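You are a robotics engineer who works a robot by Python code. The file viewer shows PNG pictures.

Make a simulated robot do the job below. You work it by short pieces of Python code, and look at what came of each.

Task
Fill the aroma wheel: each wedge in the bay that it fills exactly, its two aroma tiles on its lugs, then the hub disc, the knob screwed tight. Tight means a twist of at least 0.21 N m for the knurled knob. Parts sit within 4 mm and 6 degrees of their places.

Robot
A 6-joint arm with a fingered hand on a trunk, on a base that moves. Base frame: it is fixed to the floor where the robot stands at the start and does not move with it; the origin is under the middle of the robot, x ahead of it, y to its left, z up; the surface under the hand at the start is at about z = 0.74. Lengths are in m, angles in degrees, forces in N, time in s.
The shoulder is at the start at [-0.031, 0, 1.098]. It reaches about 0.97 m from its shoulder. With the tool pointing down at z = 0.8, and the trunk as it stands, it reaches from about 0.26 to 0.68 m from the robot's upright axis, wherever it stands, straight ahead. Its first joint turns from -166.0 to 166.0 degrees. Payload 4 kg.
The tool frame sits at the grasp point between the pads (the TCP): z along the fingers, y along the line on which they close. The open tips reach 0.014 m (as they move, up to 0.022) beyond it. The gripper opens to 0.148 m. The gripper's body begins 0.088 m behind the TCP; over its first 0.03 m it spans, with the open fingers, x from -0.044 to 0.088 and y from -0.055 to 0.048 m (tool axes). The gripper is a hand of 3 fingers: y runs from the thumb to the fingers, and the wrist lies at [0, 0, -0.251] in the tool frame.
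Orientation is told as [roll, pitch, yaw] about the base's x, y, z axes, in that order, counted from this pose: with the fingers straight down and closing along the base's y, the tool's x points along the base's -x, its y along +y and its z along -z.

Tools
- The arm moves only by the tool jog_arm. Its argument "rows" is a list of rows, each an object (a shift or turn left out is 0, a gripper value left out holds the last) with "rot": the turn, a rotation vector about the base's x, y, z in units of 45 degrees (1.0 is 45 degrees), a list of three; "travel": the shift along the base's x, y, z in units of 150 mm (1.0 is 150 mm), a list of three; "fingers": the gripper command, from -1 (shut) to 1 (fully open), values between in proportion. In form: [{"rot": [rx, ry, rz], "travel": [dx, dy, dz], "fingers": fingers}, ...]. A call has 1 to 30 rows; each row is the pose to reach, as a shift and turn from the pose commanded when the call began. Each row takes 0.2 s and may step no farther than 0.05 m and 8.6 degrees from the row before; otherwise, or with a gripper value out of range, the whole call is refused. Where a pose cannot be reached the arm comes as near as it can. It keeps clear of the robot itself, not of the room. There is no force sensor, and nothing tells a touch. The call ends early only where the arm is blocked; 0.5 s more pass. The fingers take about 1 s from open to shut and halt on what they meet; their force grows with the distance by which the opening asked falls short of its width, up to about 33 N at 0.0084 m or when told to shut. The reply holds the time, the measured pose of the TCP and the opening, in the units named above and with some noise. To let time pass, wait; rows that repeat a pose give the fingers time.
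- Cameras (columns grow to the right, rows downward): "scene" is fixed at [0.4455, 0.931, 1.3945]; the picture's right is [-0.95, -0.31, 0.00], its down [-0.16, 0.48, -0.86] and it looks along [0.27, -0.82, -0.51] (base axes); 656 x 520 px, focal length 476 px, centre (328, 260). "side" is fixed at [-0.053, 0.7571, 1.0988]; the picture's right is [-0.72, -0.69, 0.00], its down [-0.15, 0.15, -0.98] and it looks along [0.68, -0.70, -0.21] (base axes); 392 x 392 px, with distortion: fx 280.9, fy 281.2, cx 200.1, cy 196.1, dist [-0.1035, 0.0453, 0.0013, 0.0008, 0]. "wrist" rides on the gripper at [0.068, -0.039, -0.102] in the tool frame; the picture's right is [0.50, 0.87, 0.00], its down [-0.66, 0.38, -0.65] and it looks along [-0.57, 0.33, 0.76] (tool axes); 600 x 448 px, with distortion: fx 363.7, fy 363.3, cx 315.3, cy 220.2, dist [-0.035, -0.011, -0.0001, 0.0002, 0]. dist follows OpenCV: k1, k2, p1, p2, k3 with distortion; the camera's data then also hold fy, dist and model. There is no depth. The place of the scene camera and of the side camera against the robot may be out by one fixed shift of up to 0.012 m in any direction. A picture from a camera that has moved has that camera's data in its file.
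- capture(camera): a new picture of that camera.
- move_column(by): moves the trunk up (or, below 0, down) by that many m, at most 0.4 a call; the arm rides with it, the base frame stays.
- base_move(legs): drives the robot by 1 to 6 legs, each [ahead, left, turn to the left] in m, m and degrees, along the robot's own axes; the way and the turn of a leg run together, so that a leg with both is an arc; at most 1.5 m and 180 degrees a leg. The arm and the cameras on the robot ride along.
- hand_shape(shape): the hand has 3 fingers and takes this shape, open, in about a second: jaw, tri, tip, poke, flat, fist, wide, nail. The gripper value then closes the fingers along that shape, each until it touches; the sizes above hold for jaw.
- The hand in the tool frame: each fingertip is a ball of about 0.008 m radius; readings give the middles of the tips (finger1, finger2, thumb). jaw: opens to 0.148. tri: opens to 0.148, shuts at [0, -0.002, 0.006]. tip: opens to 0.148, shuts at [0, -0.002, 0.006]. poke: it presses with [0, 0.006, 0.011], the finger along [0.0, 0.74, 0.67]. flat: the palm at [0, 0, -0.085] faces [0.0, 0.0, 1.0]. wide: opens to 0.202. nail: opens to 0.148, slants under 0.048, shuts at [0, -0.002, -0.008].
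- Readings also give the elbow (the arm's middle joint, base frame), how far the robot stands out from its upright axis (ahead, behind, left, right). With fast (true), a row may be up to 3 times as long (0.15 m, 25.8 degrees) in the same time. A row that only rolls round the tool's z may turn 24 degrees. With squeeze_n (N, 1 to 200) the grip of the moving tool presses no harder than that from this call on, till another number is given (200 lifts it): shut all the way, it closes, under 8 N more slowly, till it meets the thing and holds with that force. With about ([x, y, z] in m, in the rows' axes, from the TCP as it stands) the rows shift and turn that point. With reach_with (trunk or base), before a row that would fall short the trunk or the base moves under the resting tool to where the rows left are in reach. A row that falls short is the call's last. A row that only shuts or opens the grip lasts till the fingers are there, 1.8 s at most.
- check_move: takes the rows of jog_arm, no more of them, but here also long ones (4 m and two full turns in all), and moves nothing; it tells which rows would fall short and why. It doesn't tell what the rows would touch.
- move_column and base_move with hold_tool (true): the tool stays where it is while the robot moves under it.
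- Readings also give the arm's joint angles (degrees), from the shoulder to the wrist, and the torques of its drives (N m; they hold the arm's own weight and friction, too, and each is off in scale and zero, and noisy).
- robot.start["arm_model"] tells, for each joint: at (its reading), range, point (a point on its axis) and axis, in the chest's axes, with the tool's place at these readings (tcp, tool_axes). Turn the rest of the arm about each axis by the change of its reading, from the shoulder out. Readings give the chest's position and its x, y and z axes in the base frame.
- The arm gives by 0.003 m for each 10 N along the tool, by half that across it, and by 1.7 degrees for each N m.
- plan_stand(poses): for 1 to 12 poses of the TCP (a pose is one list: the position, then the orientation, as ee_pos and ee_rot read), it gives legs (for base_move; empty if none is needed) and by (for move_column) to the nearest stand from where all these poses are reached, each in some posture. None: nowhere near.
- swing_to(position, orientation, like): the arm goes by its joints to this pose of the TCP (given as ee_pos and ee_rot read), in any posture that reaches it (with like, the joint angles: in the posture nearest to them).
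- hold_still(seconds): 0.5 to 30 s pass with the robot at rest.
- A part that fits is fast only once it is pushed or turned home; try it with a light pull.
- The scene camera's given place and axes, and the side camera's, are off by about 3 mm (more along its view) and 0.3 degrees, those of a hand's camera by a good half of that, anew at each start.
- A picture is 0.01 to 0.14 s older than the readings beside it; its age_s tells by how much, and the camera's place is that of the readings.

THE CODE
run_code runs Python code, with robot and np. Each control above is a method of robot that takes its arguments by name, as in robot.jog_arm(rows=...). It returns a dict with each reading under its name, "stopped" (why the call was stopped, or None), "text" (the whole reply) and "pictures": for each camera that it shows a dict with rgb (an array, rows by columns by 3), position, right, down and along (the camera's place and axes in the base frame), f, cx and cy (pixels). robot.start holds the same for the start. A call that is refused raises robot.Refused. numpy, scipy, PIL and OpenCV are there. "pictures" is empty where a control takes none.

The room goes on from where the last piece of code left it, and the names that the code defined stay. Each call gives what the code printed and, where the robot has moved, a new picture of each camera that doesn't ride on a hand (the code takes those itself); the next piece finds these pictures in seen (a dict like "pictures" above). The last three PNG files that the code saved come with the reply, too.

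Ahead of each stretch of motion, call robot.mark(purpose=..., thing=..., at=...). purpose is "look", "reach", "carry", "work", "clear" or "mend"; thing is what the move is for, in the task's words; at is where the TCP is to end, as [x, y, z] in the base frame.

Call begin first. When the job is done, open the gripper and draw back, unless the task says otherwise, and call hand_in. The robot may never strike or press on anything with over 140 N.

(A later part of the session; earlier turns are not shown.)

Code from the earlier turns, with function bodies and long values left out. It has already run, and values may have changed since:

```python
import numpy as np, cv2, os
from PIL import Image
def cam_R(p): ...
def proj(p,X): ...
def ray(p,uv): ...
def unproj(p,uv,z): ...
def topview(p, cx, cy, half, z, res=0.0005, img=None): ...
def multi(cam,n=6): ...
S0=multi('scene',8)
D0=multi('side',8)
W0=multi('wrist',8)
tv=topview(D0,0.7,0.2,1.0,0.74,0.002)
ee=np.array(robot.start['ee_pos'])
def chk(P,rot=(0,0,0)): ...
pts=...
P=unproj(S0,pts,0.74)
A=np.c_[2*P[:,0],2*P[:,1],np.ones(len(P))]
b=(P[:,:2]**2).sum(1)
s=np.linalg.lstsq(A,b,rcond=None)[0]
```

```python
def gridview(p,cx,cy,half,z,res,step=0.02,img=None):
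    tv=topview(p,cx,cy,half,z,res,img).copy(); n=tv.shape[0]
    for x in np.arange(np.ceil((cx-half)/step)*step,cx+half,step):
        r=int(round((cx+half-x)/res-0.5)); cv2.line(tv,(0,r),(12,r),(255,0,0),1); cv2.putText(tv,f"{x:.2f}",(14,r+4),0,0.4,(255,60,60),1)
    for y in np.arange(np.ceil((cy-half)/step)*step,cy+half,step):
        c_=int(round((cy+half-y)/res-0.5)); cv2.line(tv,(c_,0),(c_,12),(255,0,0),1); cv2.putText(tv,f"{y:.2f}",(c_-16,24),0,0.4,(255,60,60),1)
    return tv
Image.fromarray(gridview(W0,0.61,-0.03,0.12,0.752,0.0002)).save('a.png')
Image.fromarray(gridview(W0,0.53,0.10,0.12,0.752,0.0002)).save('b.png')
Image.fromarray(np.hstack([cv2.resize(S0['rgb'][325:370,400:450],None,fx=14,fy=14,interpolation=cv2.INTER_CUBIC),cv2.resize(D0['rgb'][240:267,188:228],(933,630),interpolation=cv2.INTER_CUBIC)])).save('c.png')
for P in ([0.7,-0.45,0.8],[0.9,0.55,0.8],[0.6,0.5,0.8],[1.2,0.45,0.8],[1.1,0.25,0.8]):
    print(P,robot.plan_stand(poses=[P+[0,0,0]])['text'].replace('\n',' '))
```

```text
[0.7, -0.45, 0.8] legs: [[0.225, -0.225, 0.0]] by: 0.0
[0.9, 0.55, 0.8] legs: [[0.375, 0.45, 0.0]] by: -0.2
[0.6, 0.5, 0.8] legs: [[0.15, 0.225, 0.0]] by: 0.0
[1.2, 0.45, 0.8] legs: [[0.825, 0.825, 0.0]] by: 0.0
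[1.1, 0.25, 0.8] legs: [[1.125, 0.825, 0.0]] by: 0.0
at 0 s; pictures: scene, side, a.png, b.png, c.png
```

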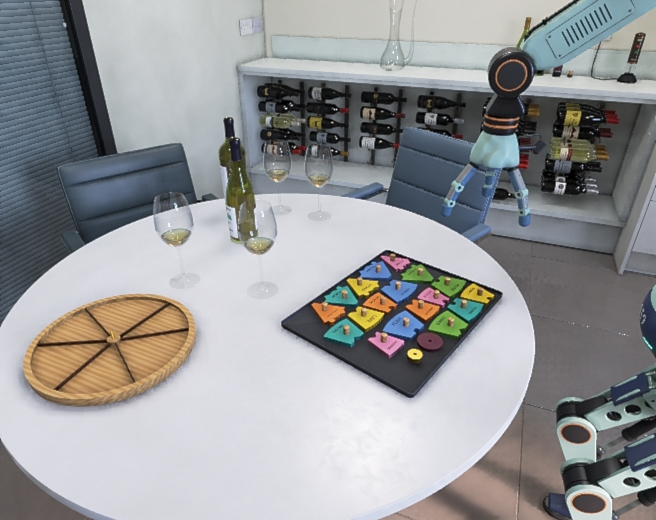

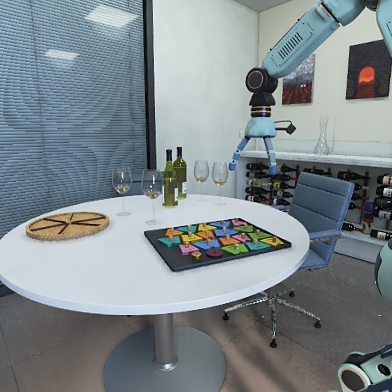

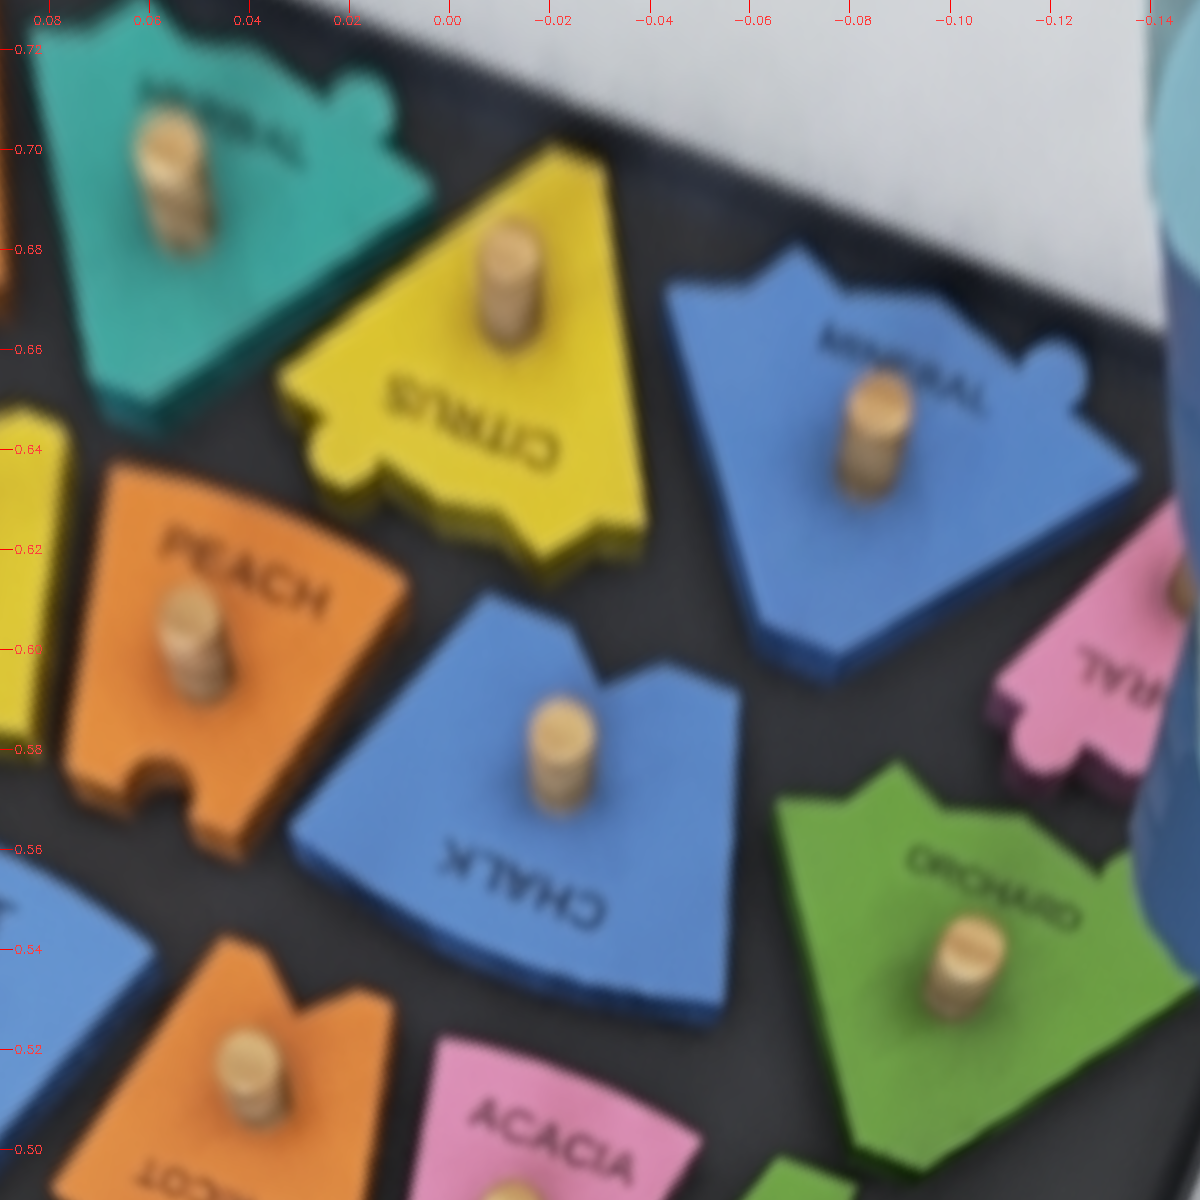

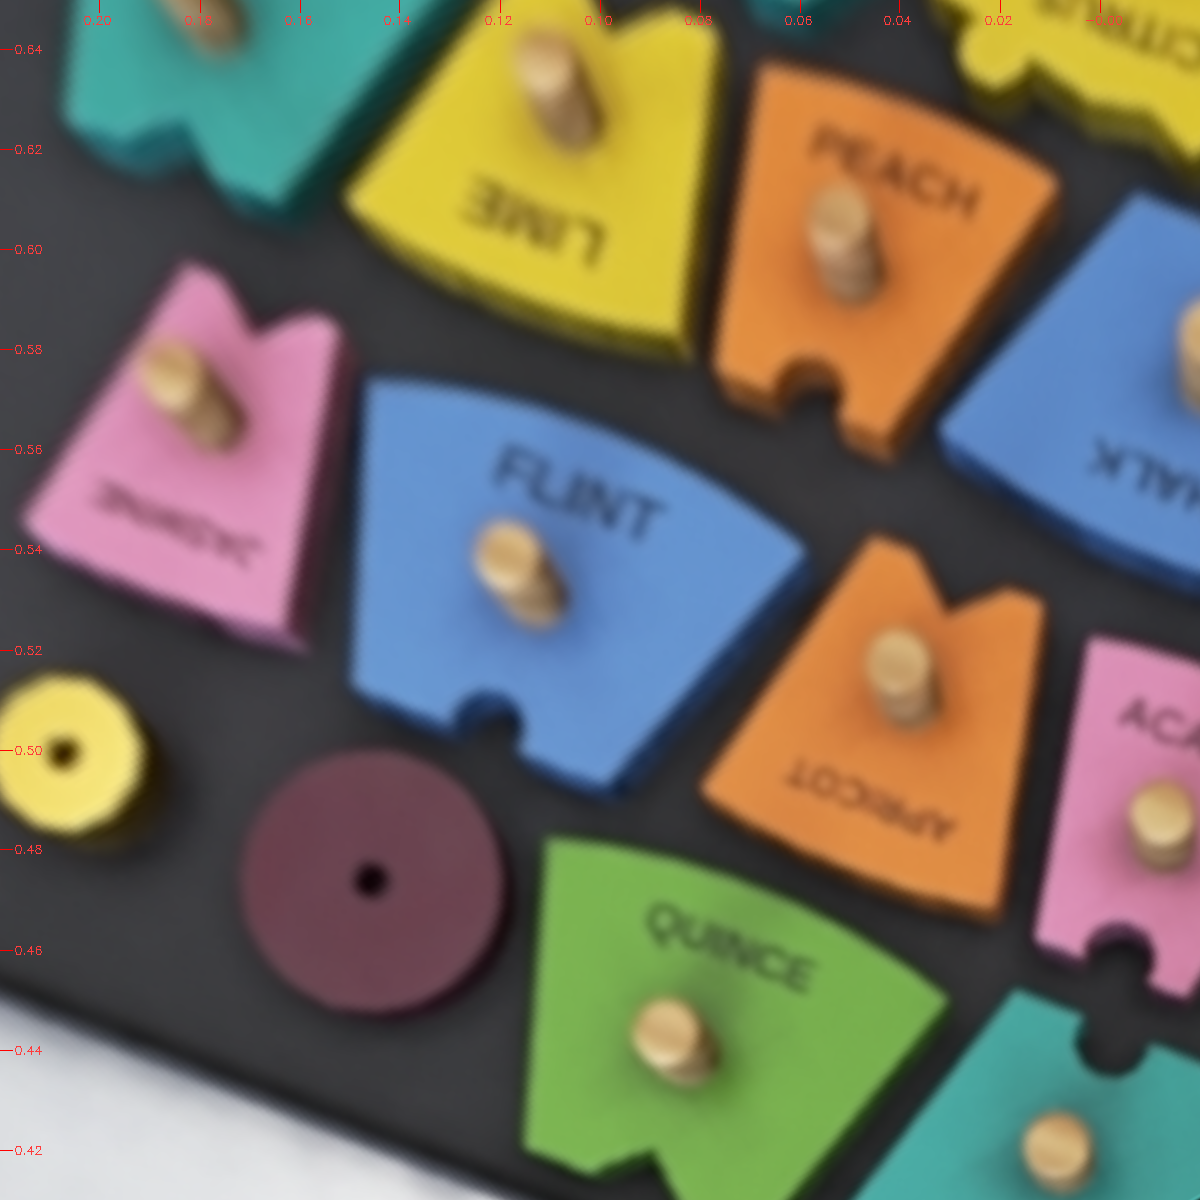

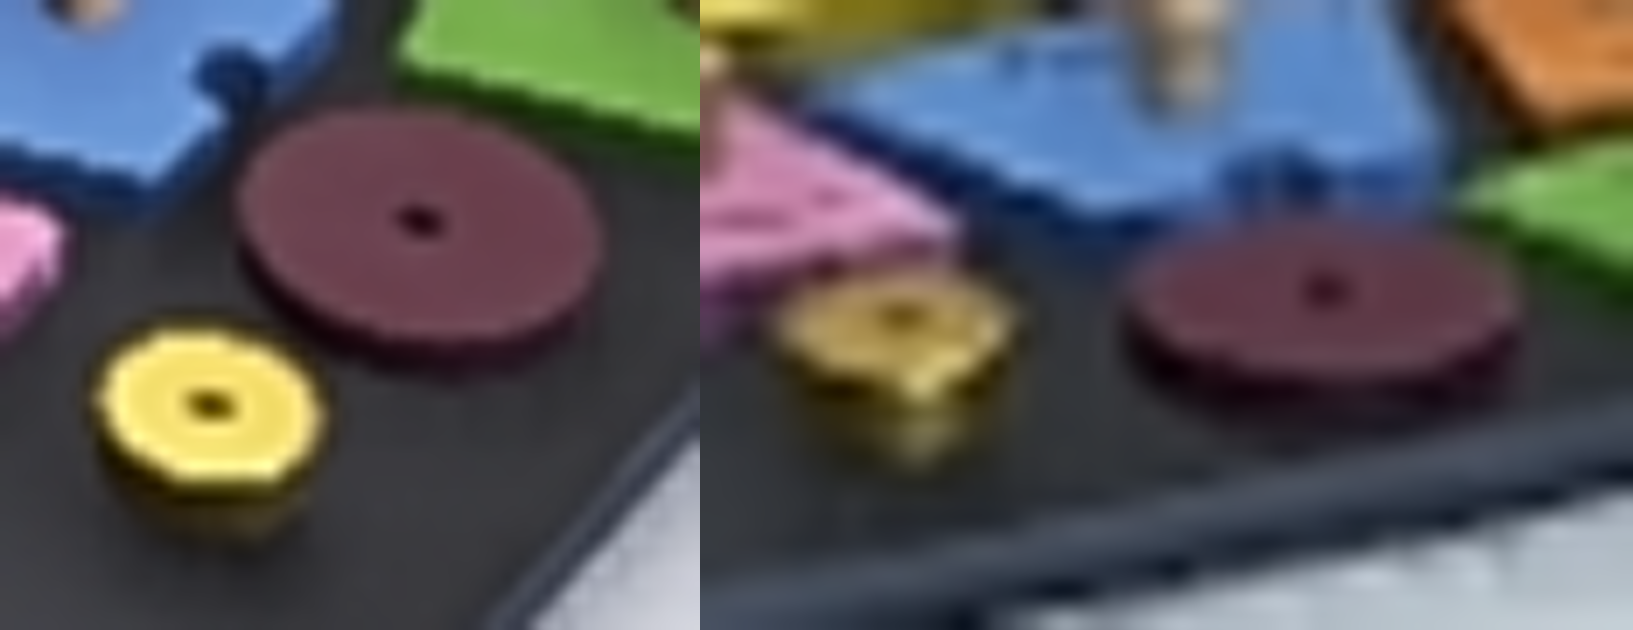

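```python
src=r'''
import numpy as np, cv2
from scipy.optimize import least_squares
from scipy.ndimage import map_coordinates, gaussian_filter1d
from scipy.spatial.transform import Rotation as Rot
def u2(a): return np.array([np.cos(a),np.sin(a)])
def isect(n1,d1,n2,d2): return np.linalg.solve(np.array([n1,n2]),np.array([d1,d2]))
def seg(a,b,n,m=0.0015):
    a=np.array(a);b=np.array(b);L=np.linalg.norm(b-a);t=(b-a)/L
    s=np.linspace(m,L-m,n)
    return a+s[:,None]*t, np.tile([t[1],-t[0]],(n,1))   # ccw outline -> outward normal
def arc(c,r,a0,a1,n,sg=1):
    a=np.linspace(a0,a1,n);U=np.c_[np.cos(a),np.sin(a)]
    return np.array(c)+r*U, sg*U
def wedge_pts(al,G):
    h=np.radians(al)/2;q=h/2;s=G['s'];d=G['R1']*np.cos(q)-G['c1']
    nL=u2(h+np.pi/2);nR=u2(-h-np.pi/2)
    xi=G['R0']*np.cos(h)+G['c0']
    iR=isect(nR,-s,[1,0],xi);iL=isect(nL,-s,[1,0],xi)
    oR=isect(nR,-s,u2(-q),d);oL=isect(nL,-s,u2(q),d);om=np.array([d/np.cos(q),0])
    tR=u2(-q+np.pi/2);tL=u2(q+np.pi/2);cR=d*u2(-q);cL=d*u2(q)
    w=np.sqrt(max(G['rl']**2-G['el']**2,1e-8))
    L=[seg(iR,oR,22),seg(oR,cR-w*tR,4),arc(cR+G['el']*u2(-q),G['rl'],-q-1.4,-q+1.4,8),seg(cR+w*tR,om,4),
       seg(om,cL-G['wv']*tL,3,0.001),seg(cL-G['wv']*tL,cL+G['hv']*u2(q),4),seg(cL+G['hv']*u2(q),cL+G['wv']*tL,4),seg(cL+G['wv']*tL,oL,3,0.001),
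       seg(oL,iL,22),seg(iL,iR,4)]
    return np.vstack([a for a,b in L]),np.vstack([b for a,b in L])
def tile_pts(al,kind,G):
    q=np.radians(al)/4;d=G['R1']*np.cos(q)+G['c2']
    sR,sL=(G['st'],G['sm']) if kind=='r' else (G['sm'],G['st'])
    nL=u2(q+np.pi/2);nR=u2(-q-np.pi/2);R2=G['R2']
    iR=isect(nR,-sR,[1,0],d);iL=isect(nL,-sL,[1,0],d)
    aR=-q+np.arcsin(sR/R2);aL=q-np.arcsin(sL/R2)
    L=[seg(iR,R2*u2(aR),20),arc([0,0],R2,aR+0.012,aL-0.012,24),seg(R2*u2(aL),iL,20)]
    if kind=='r':
        w=np.sqrt(max(G['rn']**2-G['en']**2,1e-8))
        L+=[seg(iL,[d,w],4),arc([d+G['en'],0],G['rn'],1.3,-1.3,8,-1),seg([d,-w],iR,4)]
    else:
        L+=[seg(iL,[d,G['wn']],3,0.001),seg([d,G['wn']],[d+G['hn'],0],4),seg([d+G['hn'],0],[d,-G['wn']],4),seg([d,-G['wn']],iR,3,0.001)]
    return np.vstack([a for a,b in L]),np.vstack([b for a,b in L])
def R2d(a): return np.array([[np.cos(a),-np.sin(a)],[np.sin(a),np.cos(a)]])
def samp(img,uv):
    return np.stack([map_coordinates(img[...,k],[uv[...,1],uv[...,0]],order=1,mode='nearest') for k in range(3)],-1)
def chroma(c):
    c=np.asarray(c,float);return c/(c.sum(-1,keepdims=True)+1e-6)
'''
open('geo.py','w').write(src); exec(src)
G=dict(s=0.0025,R1=0.086,c1=0.0003,R0=0.016,c0=0.0,rl=0.0062,el=0.002,wv=0.008,hv=0.009,c2=0.0004,st=0.0025,sm=0.0005,R2=0.146,rn=0.007,en=0.0015,wn=0.009,hn=0.010,pw=0.05,pt=0.113)
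AL=dict(pink=45.,orange=51.,yellow=57.,teal=63.,green=69.,blue=75.)
PARTS={'stone':('orange','w',(272,105),162),'herbal':('teal','w',(393,168),-18),'citrus':('yellow','w',(523,207),162),'mineral':('blue','w',(667,266),-18),'floral':('pink','w',(795,315),162),'orchard':('green','w',(703,474),-18),
'thyme':('teal','v',(145,250),-18),'lime':('yellow','v',(289,287),162),'peach':('orange','r',(400,350),-18),'chalk':('blue','v',(544,393),162),'jasmine':('pink','v',(146,408),162),'flint':('blue','r',(272,478),-18),'apricot':('orange','v',(422,517),162),'acacia':('pink','r',(525,577),-18),'pear':('green','r',(655,611),162),'quince':('green','v',(334,661),-18),'fennel':('teal','r',(483,704),162),'lemon':('yellow','r',(630,765),-18)}
POSE={k:np.array([0.77-v[2][1]*0.0005,0.25-v[2][0]*0.0005,np.radians(v[3])]) for k,v in PARTS.items()}   # peg xy, outward azimuth
def local_pts(name,G,AL):
    col,kind=PARTS[name][:2]
    if kind=='w': P,N=wedge_pts(AL[col],G); P=P-[G['pw'],0]
    else: P,N=tile_pts(AL[col],kind,G); P=P-[G['pt'],0]
    return P,N
def world_pts(name,pose,z,G,AL):
    P,N=local_pts(name,G,AL);R=R2d(pose[2])
    return np.c_[P@R.T+pose[:2],np.full(len(P),z)],np.c_[N@R.T,np.zeros(len(N))]
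def draw(p,items,scale=2,crop=None,img=None):
    im=cv2.resize(p['rgb'] if img is None else img,None,fx=scale,fy=scale,interpolation=cv2.INTER_CUBIC)
    for uv,col in items:
        for u,v in np.reshape(uv,(-1,2)):
            if np.isfinite(u) and abs(u)<5000 and abs(v)<5000: cv2.circle(im,(int(round(((u+0.5)*scale-0.5)*16)),int(round(((v+0.5)*scale-0.5)*16))),20,col,-1,cv2.LINE_AA,4)
    if crop: im=im[crop[1]*scale:crop[3]*scale,crop[0]*scale:crop[2]*scale]
    return Image.fromarray(im)
draw(W0,[(proj(W0,world_pts(k,POSE[k],0.752,G,AL)[0]),(255,255,255)) for k in PARTS],4,(70,0,490,310)).save('a.png')
```

```text
at 0 s; pictures: a.png
```

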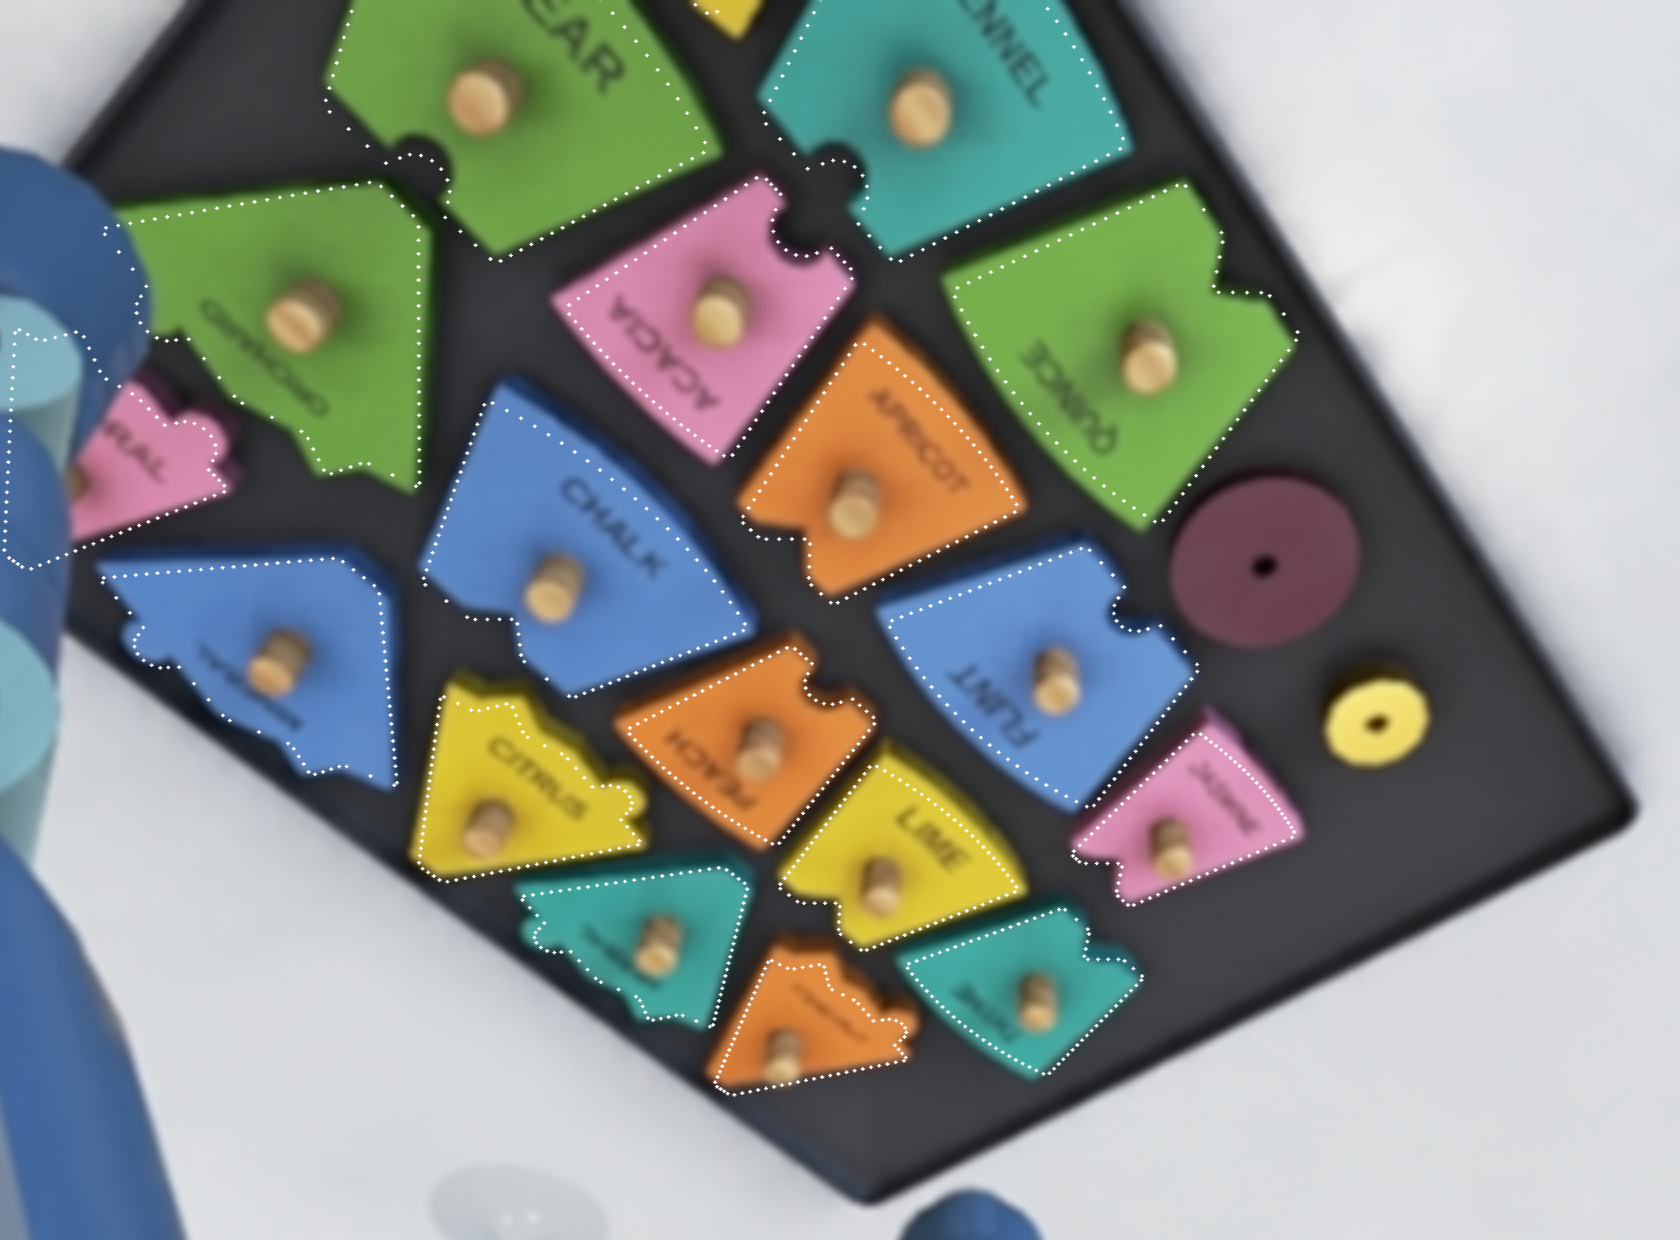

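```python
src=r'''
def find_edges(p,P,N,cref,W=5.,mask=None,tol=45.,gmin=6.,inn=2.2):
    img=p.setdefault('_f',p['rgb'].astype(np.float32))
    uv=proj(p,P)
    T=np.cross([0,0,1.],N);tp=proj(p,P+1e-4*T)-uv;m=np.c_[tp[:,1],-tp[:,0]];m/=np.linalg.norm(m,axis=1,keepdims=True)
    m*=np.sign(((proj(p,P+1e-4*N)-uv)*m).sum(1))[:,None]
    st=0.25;k=int(round(inn/st));ts=np.arange(-W-k*st,W+k*st+1e-6,st)
    Q=uv[:,None]+ts[None,:,None]*m[:,None];C=samp(img,Q)
    D=np.linalg.norm(C-cref,axis=-1)
    Cs=gaussian_filter1d(C,2,axis=1,order=1)/st
    Cin=np.roll(C,k,1);Cout=np.roll(C,-k,1)
    dv=Cout-Cin;dv/=np.linalg.norm(dv,axis=-1,keepdims=True)+1e-6
    g=(Cs*dv).sum(-1)
    Din=np.roll(D,k,1);Dout=np.roll(D,-k,1)
    ok=(Din<tol)&(Dout>Din+15)
    ok[:,:k]=False;ok[:,-k:]=False
    pk=(g>=np.roll(g,1,1))&(g>np.roll(g,-1,1))&ok&(g>gmin)
    sc=np.where(pk,np.minimum(g,25)*np.exp(-0.5*(ts/W)**2),0)
    j=sc.argmax(1);i=np.arange(len(P));good=sc[i,j]>0
    j=np.clip(j,1,len(ts)-2);a,b,c=g[i,j-1],g[i,j],g[i,j+1]
    t=ts[j]+st*0.5*(a-c)/(a-2*b+c-1e-9)
    E=uv+t[:,None]*m
    H,Wd=img.shape[:2]
    good&=(E[:,0]>3)&(E[:,0]<Wd-4)&(E[:,1]>3)&(E[:,1]<H-4)&(((P-p['position'])@p['along'])>0.02)
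    if mask is not None:
        Ei=np.clip(np.nan_to_num(E),0,[Wd-1,H-1]).astype(int);good&=mask[Ei[:,1],Ei[:,0]]==0
    return E,m,good
def top_colour(p,P,N,mask=None,ins=0.004):
    img=p.setdefault('_f',p['rgb'].astype(np.float32))
    uv=proj(p,P-ins*N);H,Wd=img.shape[:2]
    ok=(uv[:,0]>1)&(uv[:,0]<Wd-2)&(uv[:,1]>1)&(uv[:,1]<H-2)
    if mask is not None:
        Ei=np.clip(uv,0,[Wd-1,H-1]).astype(int);ok&=mask[Ei[:,1],Ei[:,0]]==0
    if ok.sum()<5: return None
    return np.median(samp(img,uv[ok]),0)
def polymask(polys,grow=4):
    m=np.zeros((448,600),np.uint8)
    for q in polys: cv2.fillPoly(m,[np.array(q,np.int32)],255)
    return cv2.dilate(m,np.ones((2*grow+1,2*grow+1),np.uint8))
'''
open('geo.py','a').write(src); exec(src)
M0=polymask([[(0,60),(40,35),(80,35),(108,70),(105,95),(88,140),(85,215),(140,400),(0,448)]])
W0['mask']=M0
names=[k for k in PARTS if k!='lemon']
gk=['s','R1','R0','rl','el','wv','hv','c2','st','sm','R2','rn','en','wn','hn']
for it,Wd in enumerate((6,4,2.5,2)):
    obs={}
    for k in names:
        P,N=world_pts(k,POSE[k],0.752,G,AL);c=top_colour(W0,P,N,M0)
        obs[k]=find_edges(W0,P,N,c,Wd,M0)
    x0=np.r_[[G[a] for a in gk],np.concatenate([POSE[k] for k in names]),list(AL.values())]
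    def unpack(x):
        g=dict(G);g.update(zip(gk,x));po={k:x[len(gk)+3*i:len(gk)+3*i+3] for i,k in enumerate(names)};al=dict(zip(AL,x[-6:]));return g,po,al
    def res(x):
        g,po,al=unpack(x);R=[]
        for k in names:
            E,m,ok=obs[k];P,N=world_pts(k,po[k],0.752,g,al);R.append((((proj(W0,P)-E)*m).sum(1))[ok])
        R.append((x[:len(gk)]-x0[:len(gk)])*100)
        return np.concatenate(R)
    s=least_squares(res,x0,loss='soft_l1',f_scale=0.3,x_scale=np.r_[[1e-3]*len(gk),[1e-3,1e-3,0.02]*len(names),[1]*6],max_nfev=15)
    G,po,AL=unpack(s.x);POSE.update(po)
    print(np.median(abs(s.fun)),len(s.fun))
print({k:round(v*1000,2) for k,v in G.items()},AL,sum(AL.values()))
for k in POSE: print(k,np.round(POSE[k][:2],4),round(np.degrees(POSE[k][2]),1))
draw(W0,[(proj(W0,world_pts(k,POSE[k],0.752,G,AL)[0]),(255,255,255)) for k in PARTS]+[(proj(W0,[[*POSE[k][:2],0.752],[*POSE[k][:2],0.770]]),(255,0,0)) for k in PARTS],4,(70,0,490,310)).save('a.png')
```

```text
0.0795920149123952 1203
0.06705543204025093 1191
0.06368558331789147 1189
0.06303671190084607 1189
{'s': np.float64(1.39), 'R1': np.float64(87.29), 'c1': 0.3, 'R0': np.float64(15.86), 'c0': 0.0, 'rl': np.float64(6.97), 'el': np.float64(2.91), 'wv': np.float64(10.08), 'hv': np.float64(8.87), 'c2': np.float64(-0.43), 'st': np.float64(1.68), 'sm': np.float64(-0.06), 'R2': np.float64(148.49), 'rn': np.float64(7.22), 'en': np.float64(2.54), 'wn': np.float64(10.01), 'hn': np.float64(9.07), 'pw': 50.0, 'pt': 113.0} {'pink': np.float64(45.280532702786196), 'orange': np.float64(51.41189399920055), 'yellow': np.float64(57.62949913578569), 'teal': np.float64(63.35023062796468), 'green': np.float64(69.09267558324647), 'blue': np.float64(75.42235925567942)} 362.187191304663
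stone [0.7127 0.112 ] 158.2
herbal [0.6858 0.0524] -21.6
citrus [ 0.664  -0.0117] 158.3
mineral [ 0.6364 -0.0836] -21.5
floral [ 0.6098 -0.1493] 158.2
orchard [ 0.5327 -0.1012] -21.4
thyme [0.6453 0.1758] -21.5
lime [0.6248 0.1055] 158.5
peach [0.5954 0.0488] -21.6
chalk [ 0.5724 -0.0221] 158.4
jasmine [0.5645 0.1768] 158.5
flint [0.5308 0.1121] -21.6
apricot [0.5094 0.0379] 158.4
acacia [ 0.4817 -0.013 ] -21.6
pear [ 0.4621 -0.0771] 158.4
quince [0.4396 0.0818] -21.6
fennel [0.4167 0.0074] 158.5
lemon [ 0.3875 -0.065 ] -18.0
at 0 s; pictures: a.png
```

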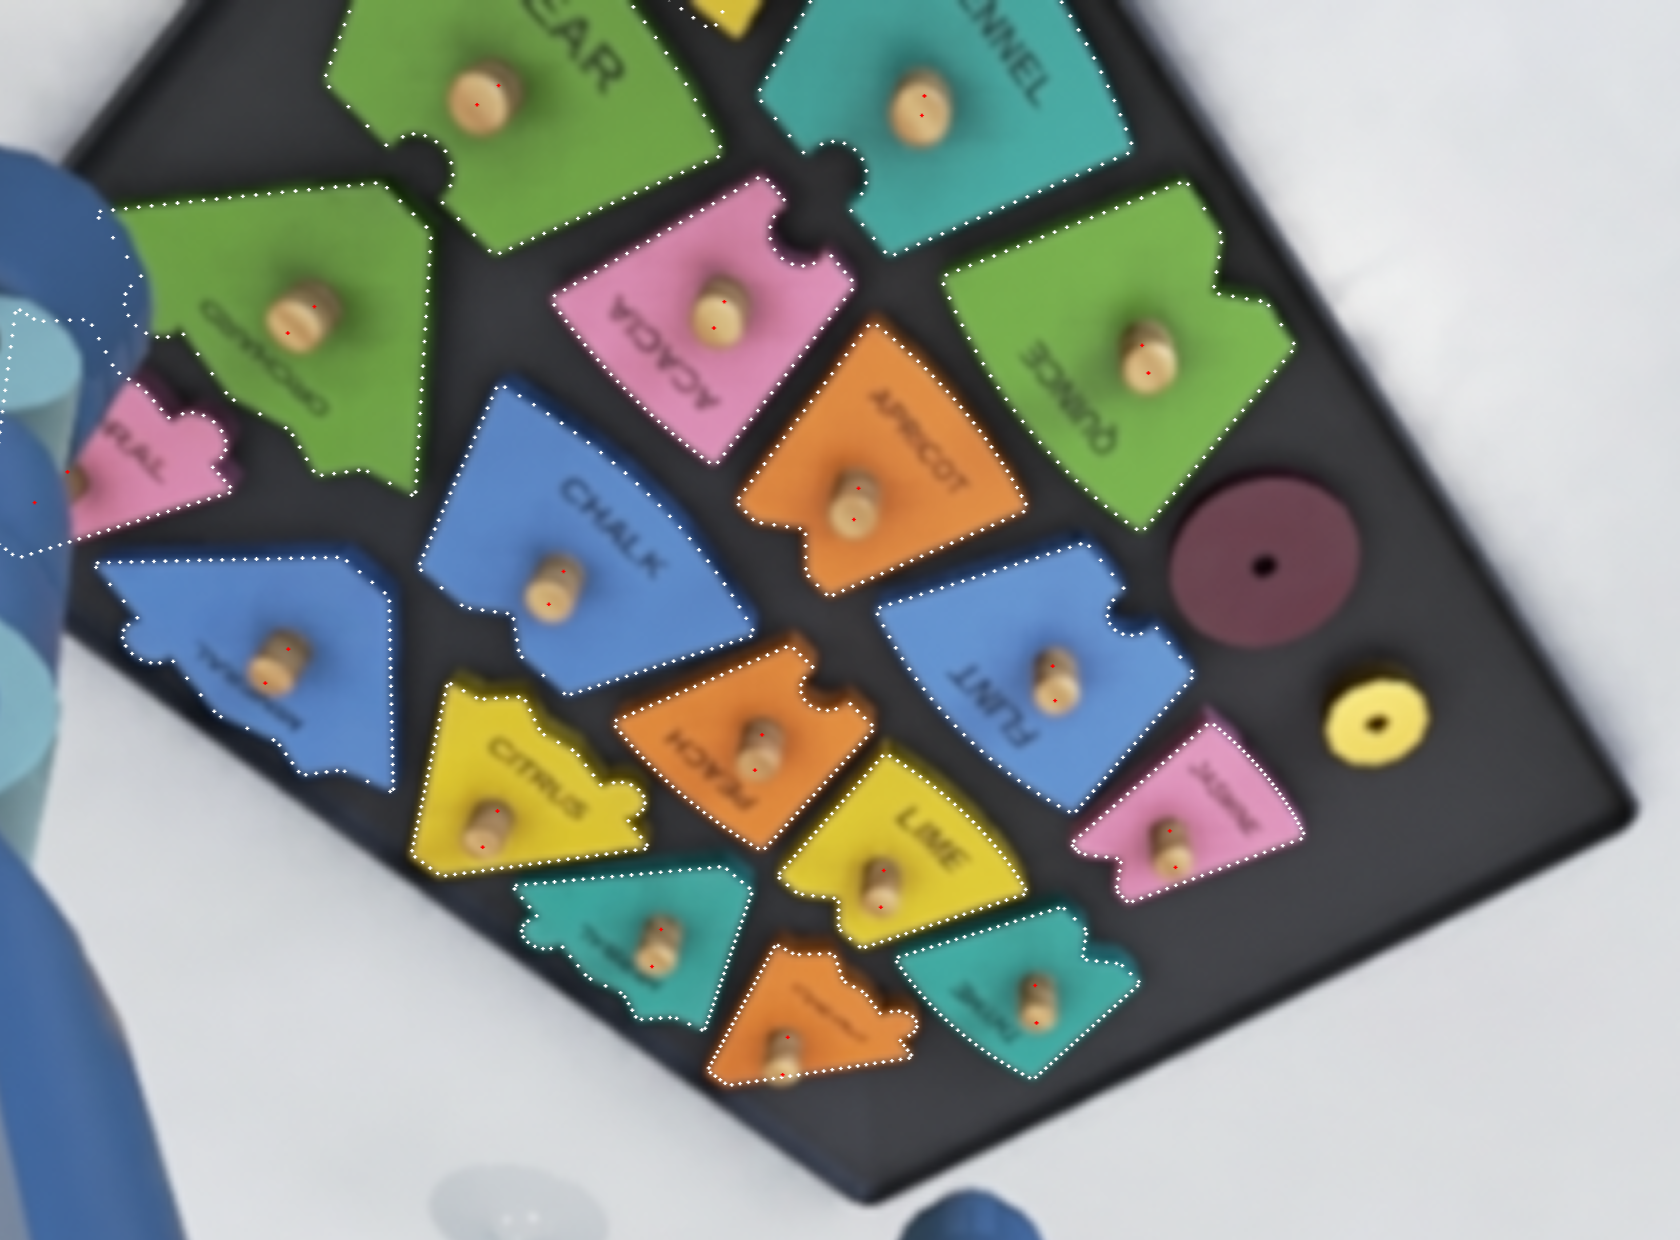

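```python
src=r'''
R_DOWN=np.diag([-1.,1,-1])
def tool_R(rot): return Rot.from_euler('xyz',rot,degrees=True).as_matrix()@R_DOWN
def wrap(a): return (a+180)%360-180
def fval(w): return float(np.clip(w/0.074-1,-1,1))
ST={'last':robot.start,'f':1.0}
LOG=[]
def show(r):
    print({k:r.get(k) for k in ('stopped','time','ee_pos','ee_rot','grip_width','robot x, y, heading')});print(' j',r.get('joint angles'),'tq',r.get('joint torques'),'tips',r.get('fingertips'))
def note(r,quiet=False):
    ST['last']=r;LOG.append({k:v for k,v in r.items() if k!='pictures'})
    if not quiet: show(r)
    return r
def path_rows(wps,f0,f1,vmax=0.042,wmax=8.0,blend=0.03,fspan=(0,1),nmin=2,tilt=(0,0),endslow=1.0):
    # wps: list of [dx,dy,dz,dyaw] from the present pose; rounded corners, eased ends
    W=np.vstack([np.zeros(4),np.array(wps,float)]);sc=np.array([1,1,1,vmax/wmax])
    Wn=W*sc;pts=[Wn[0]]
    for i in range(1,len(Wn)-1):
        a,b,c=Wn[i-1],Wn[i],Wn[i+1];la=np.linalg.norm(b-a);lc=np.linalg.norm(c-b)
        if la<1e-6 or lc<1e-6: continue
        p0=b+(a-b)*min(blend/la,0.5);p1=b+(c-b)*min(blend/lc,0.5)
        for t in np.linspace(0,1,12): pts.append((1-t)**2*p0+2*t*(1-t)*b+t*t*p1)
    pts.append(Wn[-1]);pts=np.array(pts);dd=np.diff(pts,axis=0)
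    ds=np.maximum(np.linalg.norm(dd[:,:3],axis=1),abs(dd[:,3]))+1e-9;S=np.r_[0,np.cumsum(ds)];L=S[-1]
    for n in range(nmin,200):
        i=np.arange(n)+0.5;v=np.minimum(1,np.minimum((i+0.3)/2.2,((n-i)+0.1)/(2.4*endslow)))
        if L*v.max()/v.sum()<=vmax: break
    s=np.cumsum(v)/v.sum()*L
    Q=np.stack([np.interp(s,S,pts[:,k]) for k in range(4)],1)/sc
    rows=[]
    for q,u in zip(Q,s/L):
        f=f0+(f1-f0)*np.clip((u-fspan[0])/(fspan[1]-fspan[0]),0,1)
        rv=np.array([0,0,q[3]])
        if tilt[0] or tilt[1]:
            rv=(Rot.from_rotvec([0,0,q[3]],degrees=True)*Rot.from_rotvec([tilt[0]*u,tilt[1]*u,0],degrees=True)).as_rotvec(degrees=True)
        rows.append({'travel':[float(x) for x in q[:3]/0.15],'rot':[float(x) for x in rv/45],'fingers':float(f)})
    return rows
def jog(wps,w=None,quiet=False,extra={},**kw):
    f1=ST['f'] if w is None else fval(w)
    rows=path_rows(wps,ST['f'],f1,**kw)
    assert len(rows)<=30,len(rows)
    r=robot.jog_arm(rows=rows,**extra);ST['f']=f1
    return note(r,quiet)
PICS=[]
def snap(tag=''):
    p=robot.capture(camera='wrist')['pictures']['wrist'];p['tag']=tag;p['read']=LOG[-1] if LOG else None;PICS.append(p);return p
'''
open('mot.py','w').write(src); exec(src)
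W0['read']={k:v for k,v in robot.start.items() if k!='pictures'};W0['tag']='start';PICS.append(W0)
tgt=np.array([0.610,-0.149,0.835]); d=tgt-np.array(robot.start['ee_pos'])
rows=path_rows([[*d,-74]],1,fval(0.036),fspan=(0.1,0.9));print(len(rows),robot.check_move(rows=rows)['text'])
robot.mark(purpose='reach',thing='FLORAL wedge',at=[0.610,-0.149,0.770])
r=jog([[*d,-74]],0.036,fspan=(0.1,0.9));print(r['text'])
p=snap('hover floral');print({a:b for a,b in p.items() if a not in('rgb','read')})
draw(p,[(proj(p,world_pts(k,POSE[k],0.752,G,AL)[0]),(255,255,255)) for k in PARTS],2).save('a.png')
```

```text
12 every row is in reach
fingertips at the last pose, as now bent (base frame): [[0.63, -0.069, 0.828], [0.669, -0.206, 0.828], [0.531, -0.171, 0.828]]
{'stopped': None, 'time': 2.9, 'ee_pos': [0.6101, -0.1487, 0.8344], 'ee_rot': [0.0, 0.1, -73.9], 'grip_width': 0.033, 'robot x, y, heading': [-0.0009, -0.0029, -0.1]}
 j [13.2, 53.1, 0.0, 61.3, 2.6, 57.1, -30.6] tq [-1.02, -22.88, 0.16, -5.72, -0.08, -0.05, 0.26] tips [[0.0118, 0.0062, 0.0], [-0.0109, 0.0054, 0.0014], [0.0004, -0.0186, 0.0024]]
time: 2.9
ee_pos: [0.6101, -0.1487, 0.8344]
ee_rot: [0.0, 0.1, -73.9]
grip_width: 0.033
shape: jaw
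fingertips: [[0.0118, 0.0062, 0.0], [-0.0109, 0.0054, 0.0014], [0.0004, -0.0186, 0.0024]]
joint angles: [13.2, 53.1, 0.0, 61.3, 2.6, 57.1, -30.6]
joint torques: [-1.02, -22.88, 0.16, -5.72, -0.08, -0.05, 0.26]
elbow: [0.3061, -0.0766, 1.2404]
joints allow a turn about the tool's z of: [200.0, -140.0]
trunk travel left (down, up): [-0.25, 0.067]
robot x, y, heading: [-0.0009, -0.0029, -0.1]
stands out: [0.663, 0.293, 0.334, 0.26]
chest position: [-0.06, -0.0002, 1.1035]
chest axes: [[0.988, 0.0, -0.1542], [0.0, 1.0, 0.0001], [0.1542, -0.0001, 0.988]]
{'position': array([ 0.554 , -0.0944,  0.9379]), 'right': array([0.6932, 0.7208, 0.0026]), 'down': array([ 0.5455, -0.5271,  0.6516]), 'along': array([ 0.4711, -0.4503, -0.7586]), 'f': 363.7, 'cx': 315.3, 'cy': 220.2, 'fy': 363.3, 'dist': array([-0.035 , -0.011 , -0.0001,  0.0002,  0.    ]), 'model': 'radial', 'age_s': 0.134, 'tag': 'hover floral'}
at 3 s; pictures: scene, side, a.png
```

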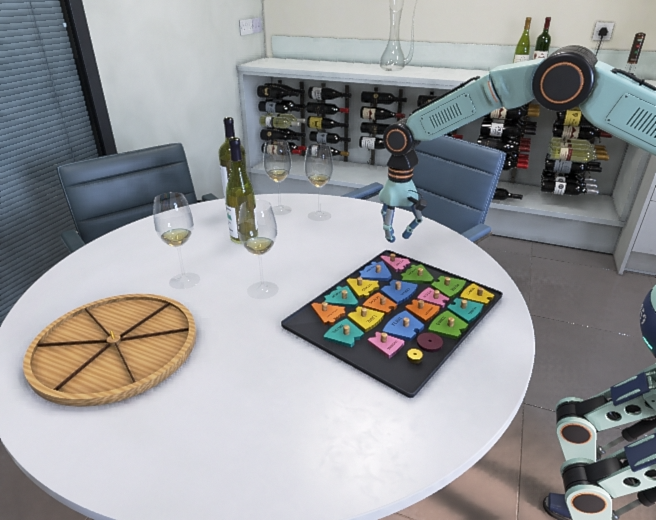

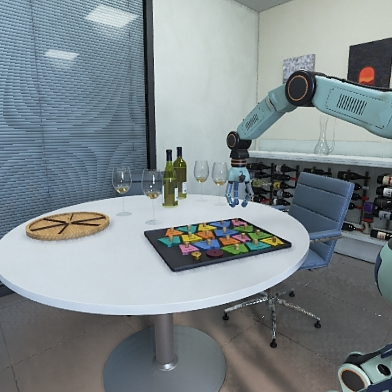

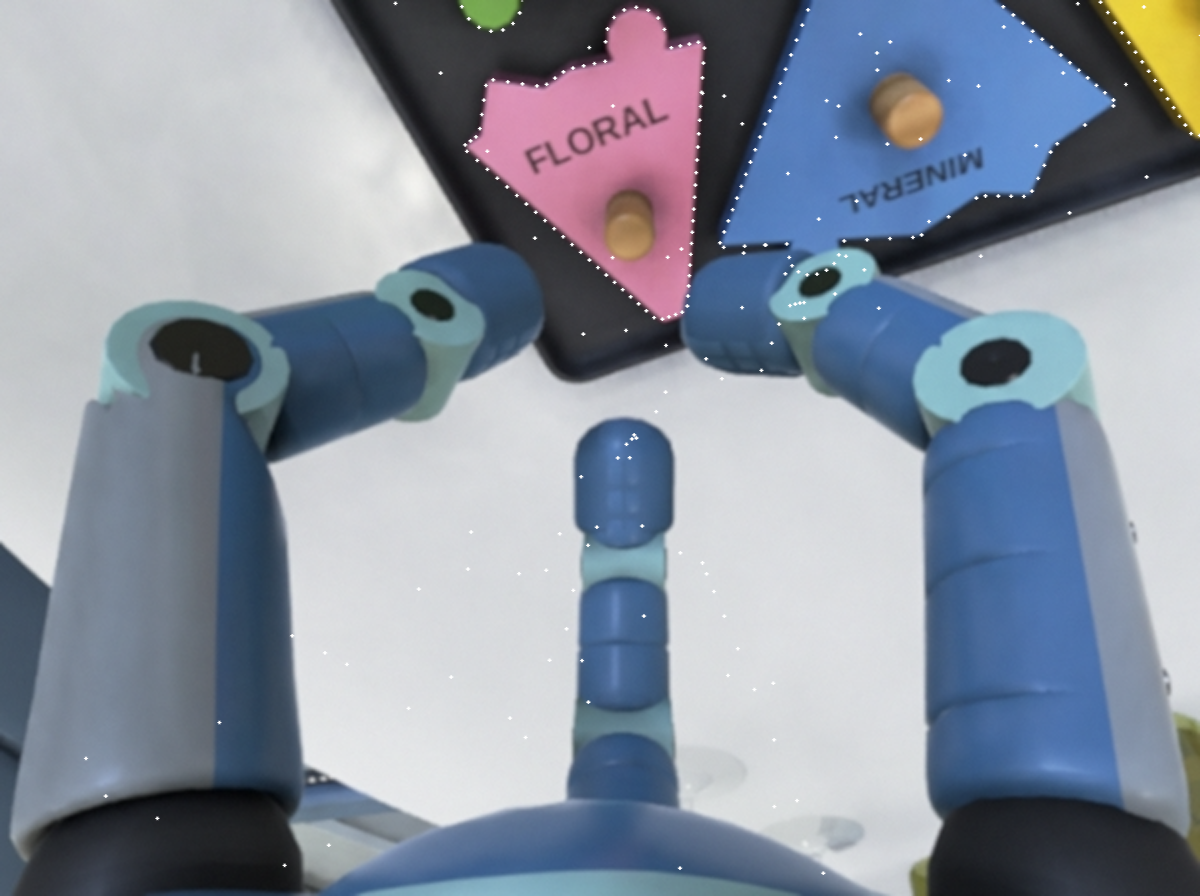

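```python
r=robot.capture(camera='wrist');print(r['text'],r['taken']);p=r['pictures']['wrist'];print({a:b for a,b in p.items() if a not in('rgb','read')})
Image.fromarray(p['rgb']).resize((1200,896),Image.BICUBIC).save('a.png')
print(robot.check_move(rows=[{'travel':[0,0,0]}])['text'])
```

```text
taken 
{'position': array([ 0.554 , -0.0944,  0.9379]), 'right': array([0.6932, 0.7208, 0.0026]), 'down': array([ 0.5455, -0.5271,  0.6516]), 'along': array([ 0.4711, -0.4503, -0.7586]), 'f': 363.7, 'cx': 315.3, 'cy': 220.2, 'fy': 363.3, 'dist': array([-0.035 , -0.011 , -0.0001,  0.0002,  0.    ]), 'model': 'radial', 'age_s': 0.134}
every row is in reach
fingertips at the last pose, as now bent (base frame): [[0.612, -0.137, 0.833], [0.619, -0.158, 0.833], [0.592, -0.154, 0.832]]
at 3 s; pictures: scene, side, a.png
```

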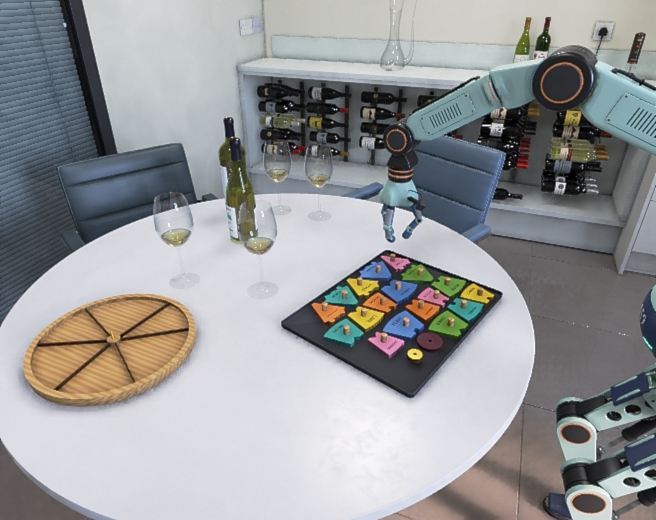

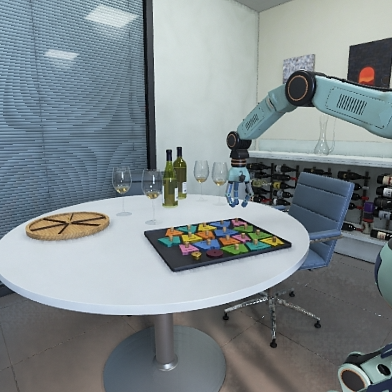

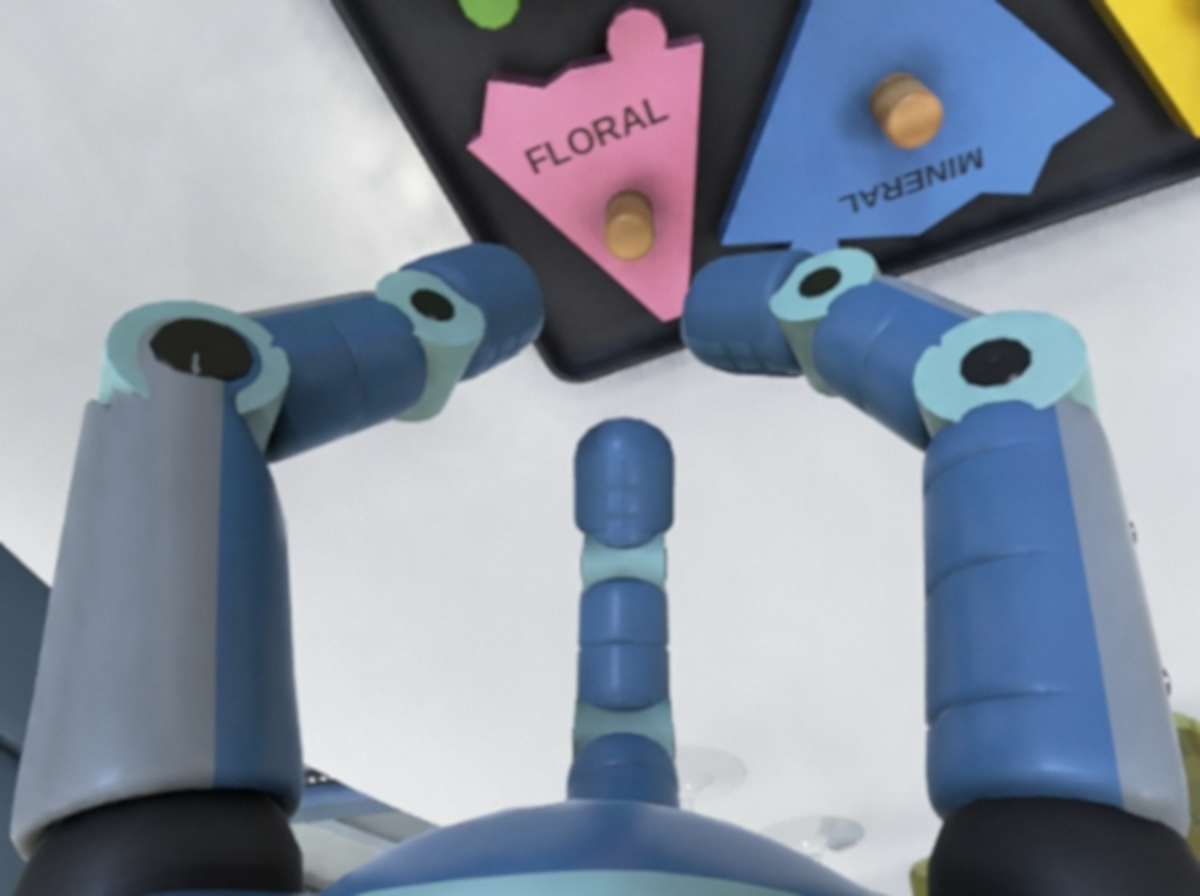

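```python
def tool_from_read(rd): return np.array(rd['ee_pos']),tool_R(rd['ee_rot'])
def circ_ball(p,C,r,n=40):
    d=C-p['position'];d/=np.linalg.norm(d);a=np.cross(d,[0,0,1.]);a/=np.linalg.norm(a);b=np.cross(d,a);t=np.linspace(0,2*np.pi,n,endpoint=False)
    return proj(p,C+r*(np.cos(t)[:,None]*a+np.sin(t)[:,None]*b))
ims=[]
for p in PICS[:2]:
    t,R=tool_from_read(p['read'])
    print('cam in tool',R.T@(p['position']-t),np.round(cam_R(p)@R,4))
    ims.append(np.array(draw(p,[(circ_ball(p,t+R@np.array(f),0.008),(255,0,0)) for f in p['read']['fingertips']],2,(0,0,600,350))))
Image.fromarray(np.vstack(ims)).save('a.png')
Image.fromarray(cv2.resize(PICS[1]['rgb'][20:140,280:500],None,fx=7,fy=7,interpolation=cv2.INTER_CUBIC)).save('b.png')
```

```text
cam in tool [ 0.06807705 -0.0375     -0.10138134] [[ 5.001e-01  8.659e-01  7.000e-04]
 [-6.540e-01  3.782e-01 -6.552e-01]
 [-5.676e-01  3.273e-01  7.554e-01]]
cam in tool [ 0.0679082  -0.03884152 -0.10338164] [[ 0.5003  0.8659 -0.0017]
 [-0.6566  0.3779 -0.6527]
 [-0.5646  0.3277  0.7576]]
at 3 s; pictures: a.png, b.png
```

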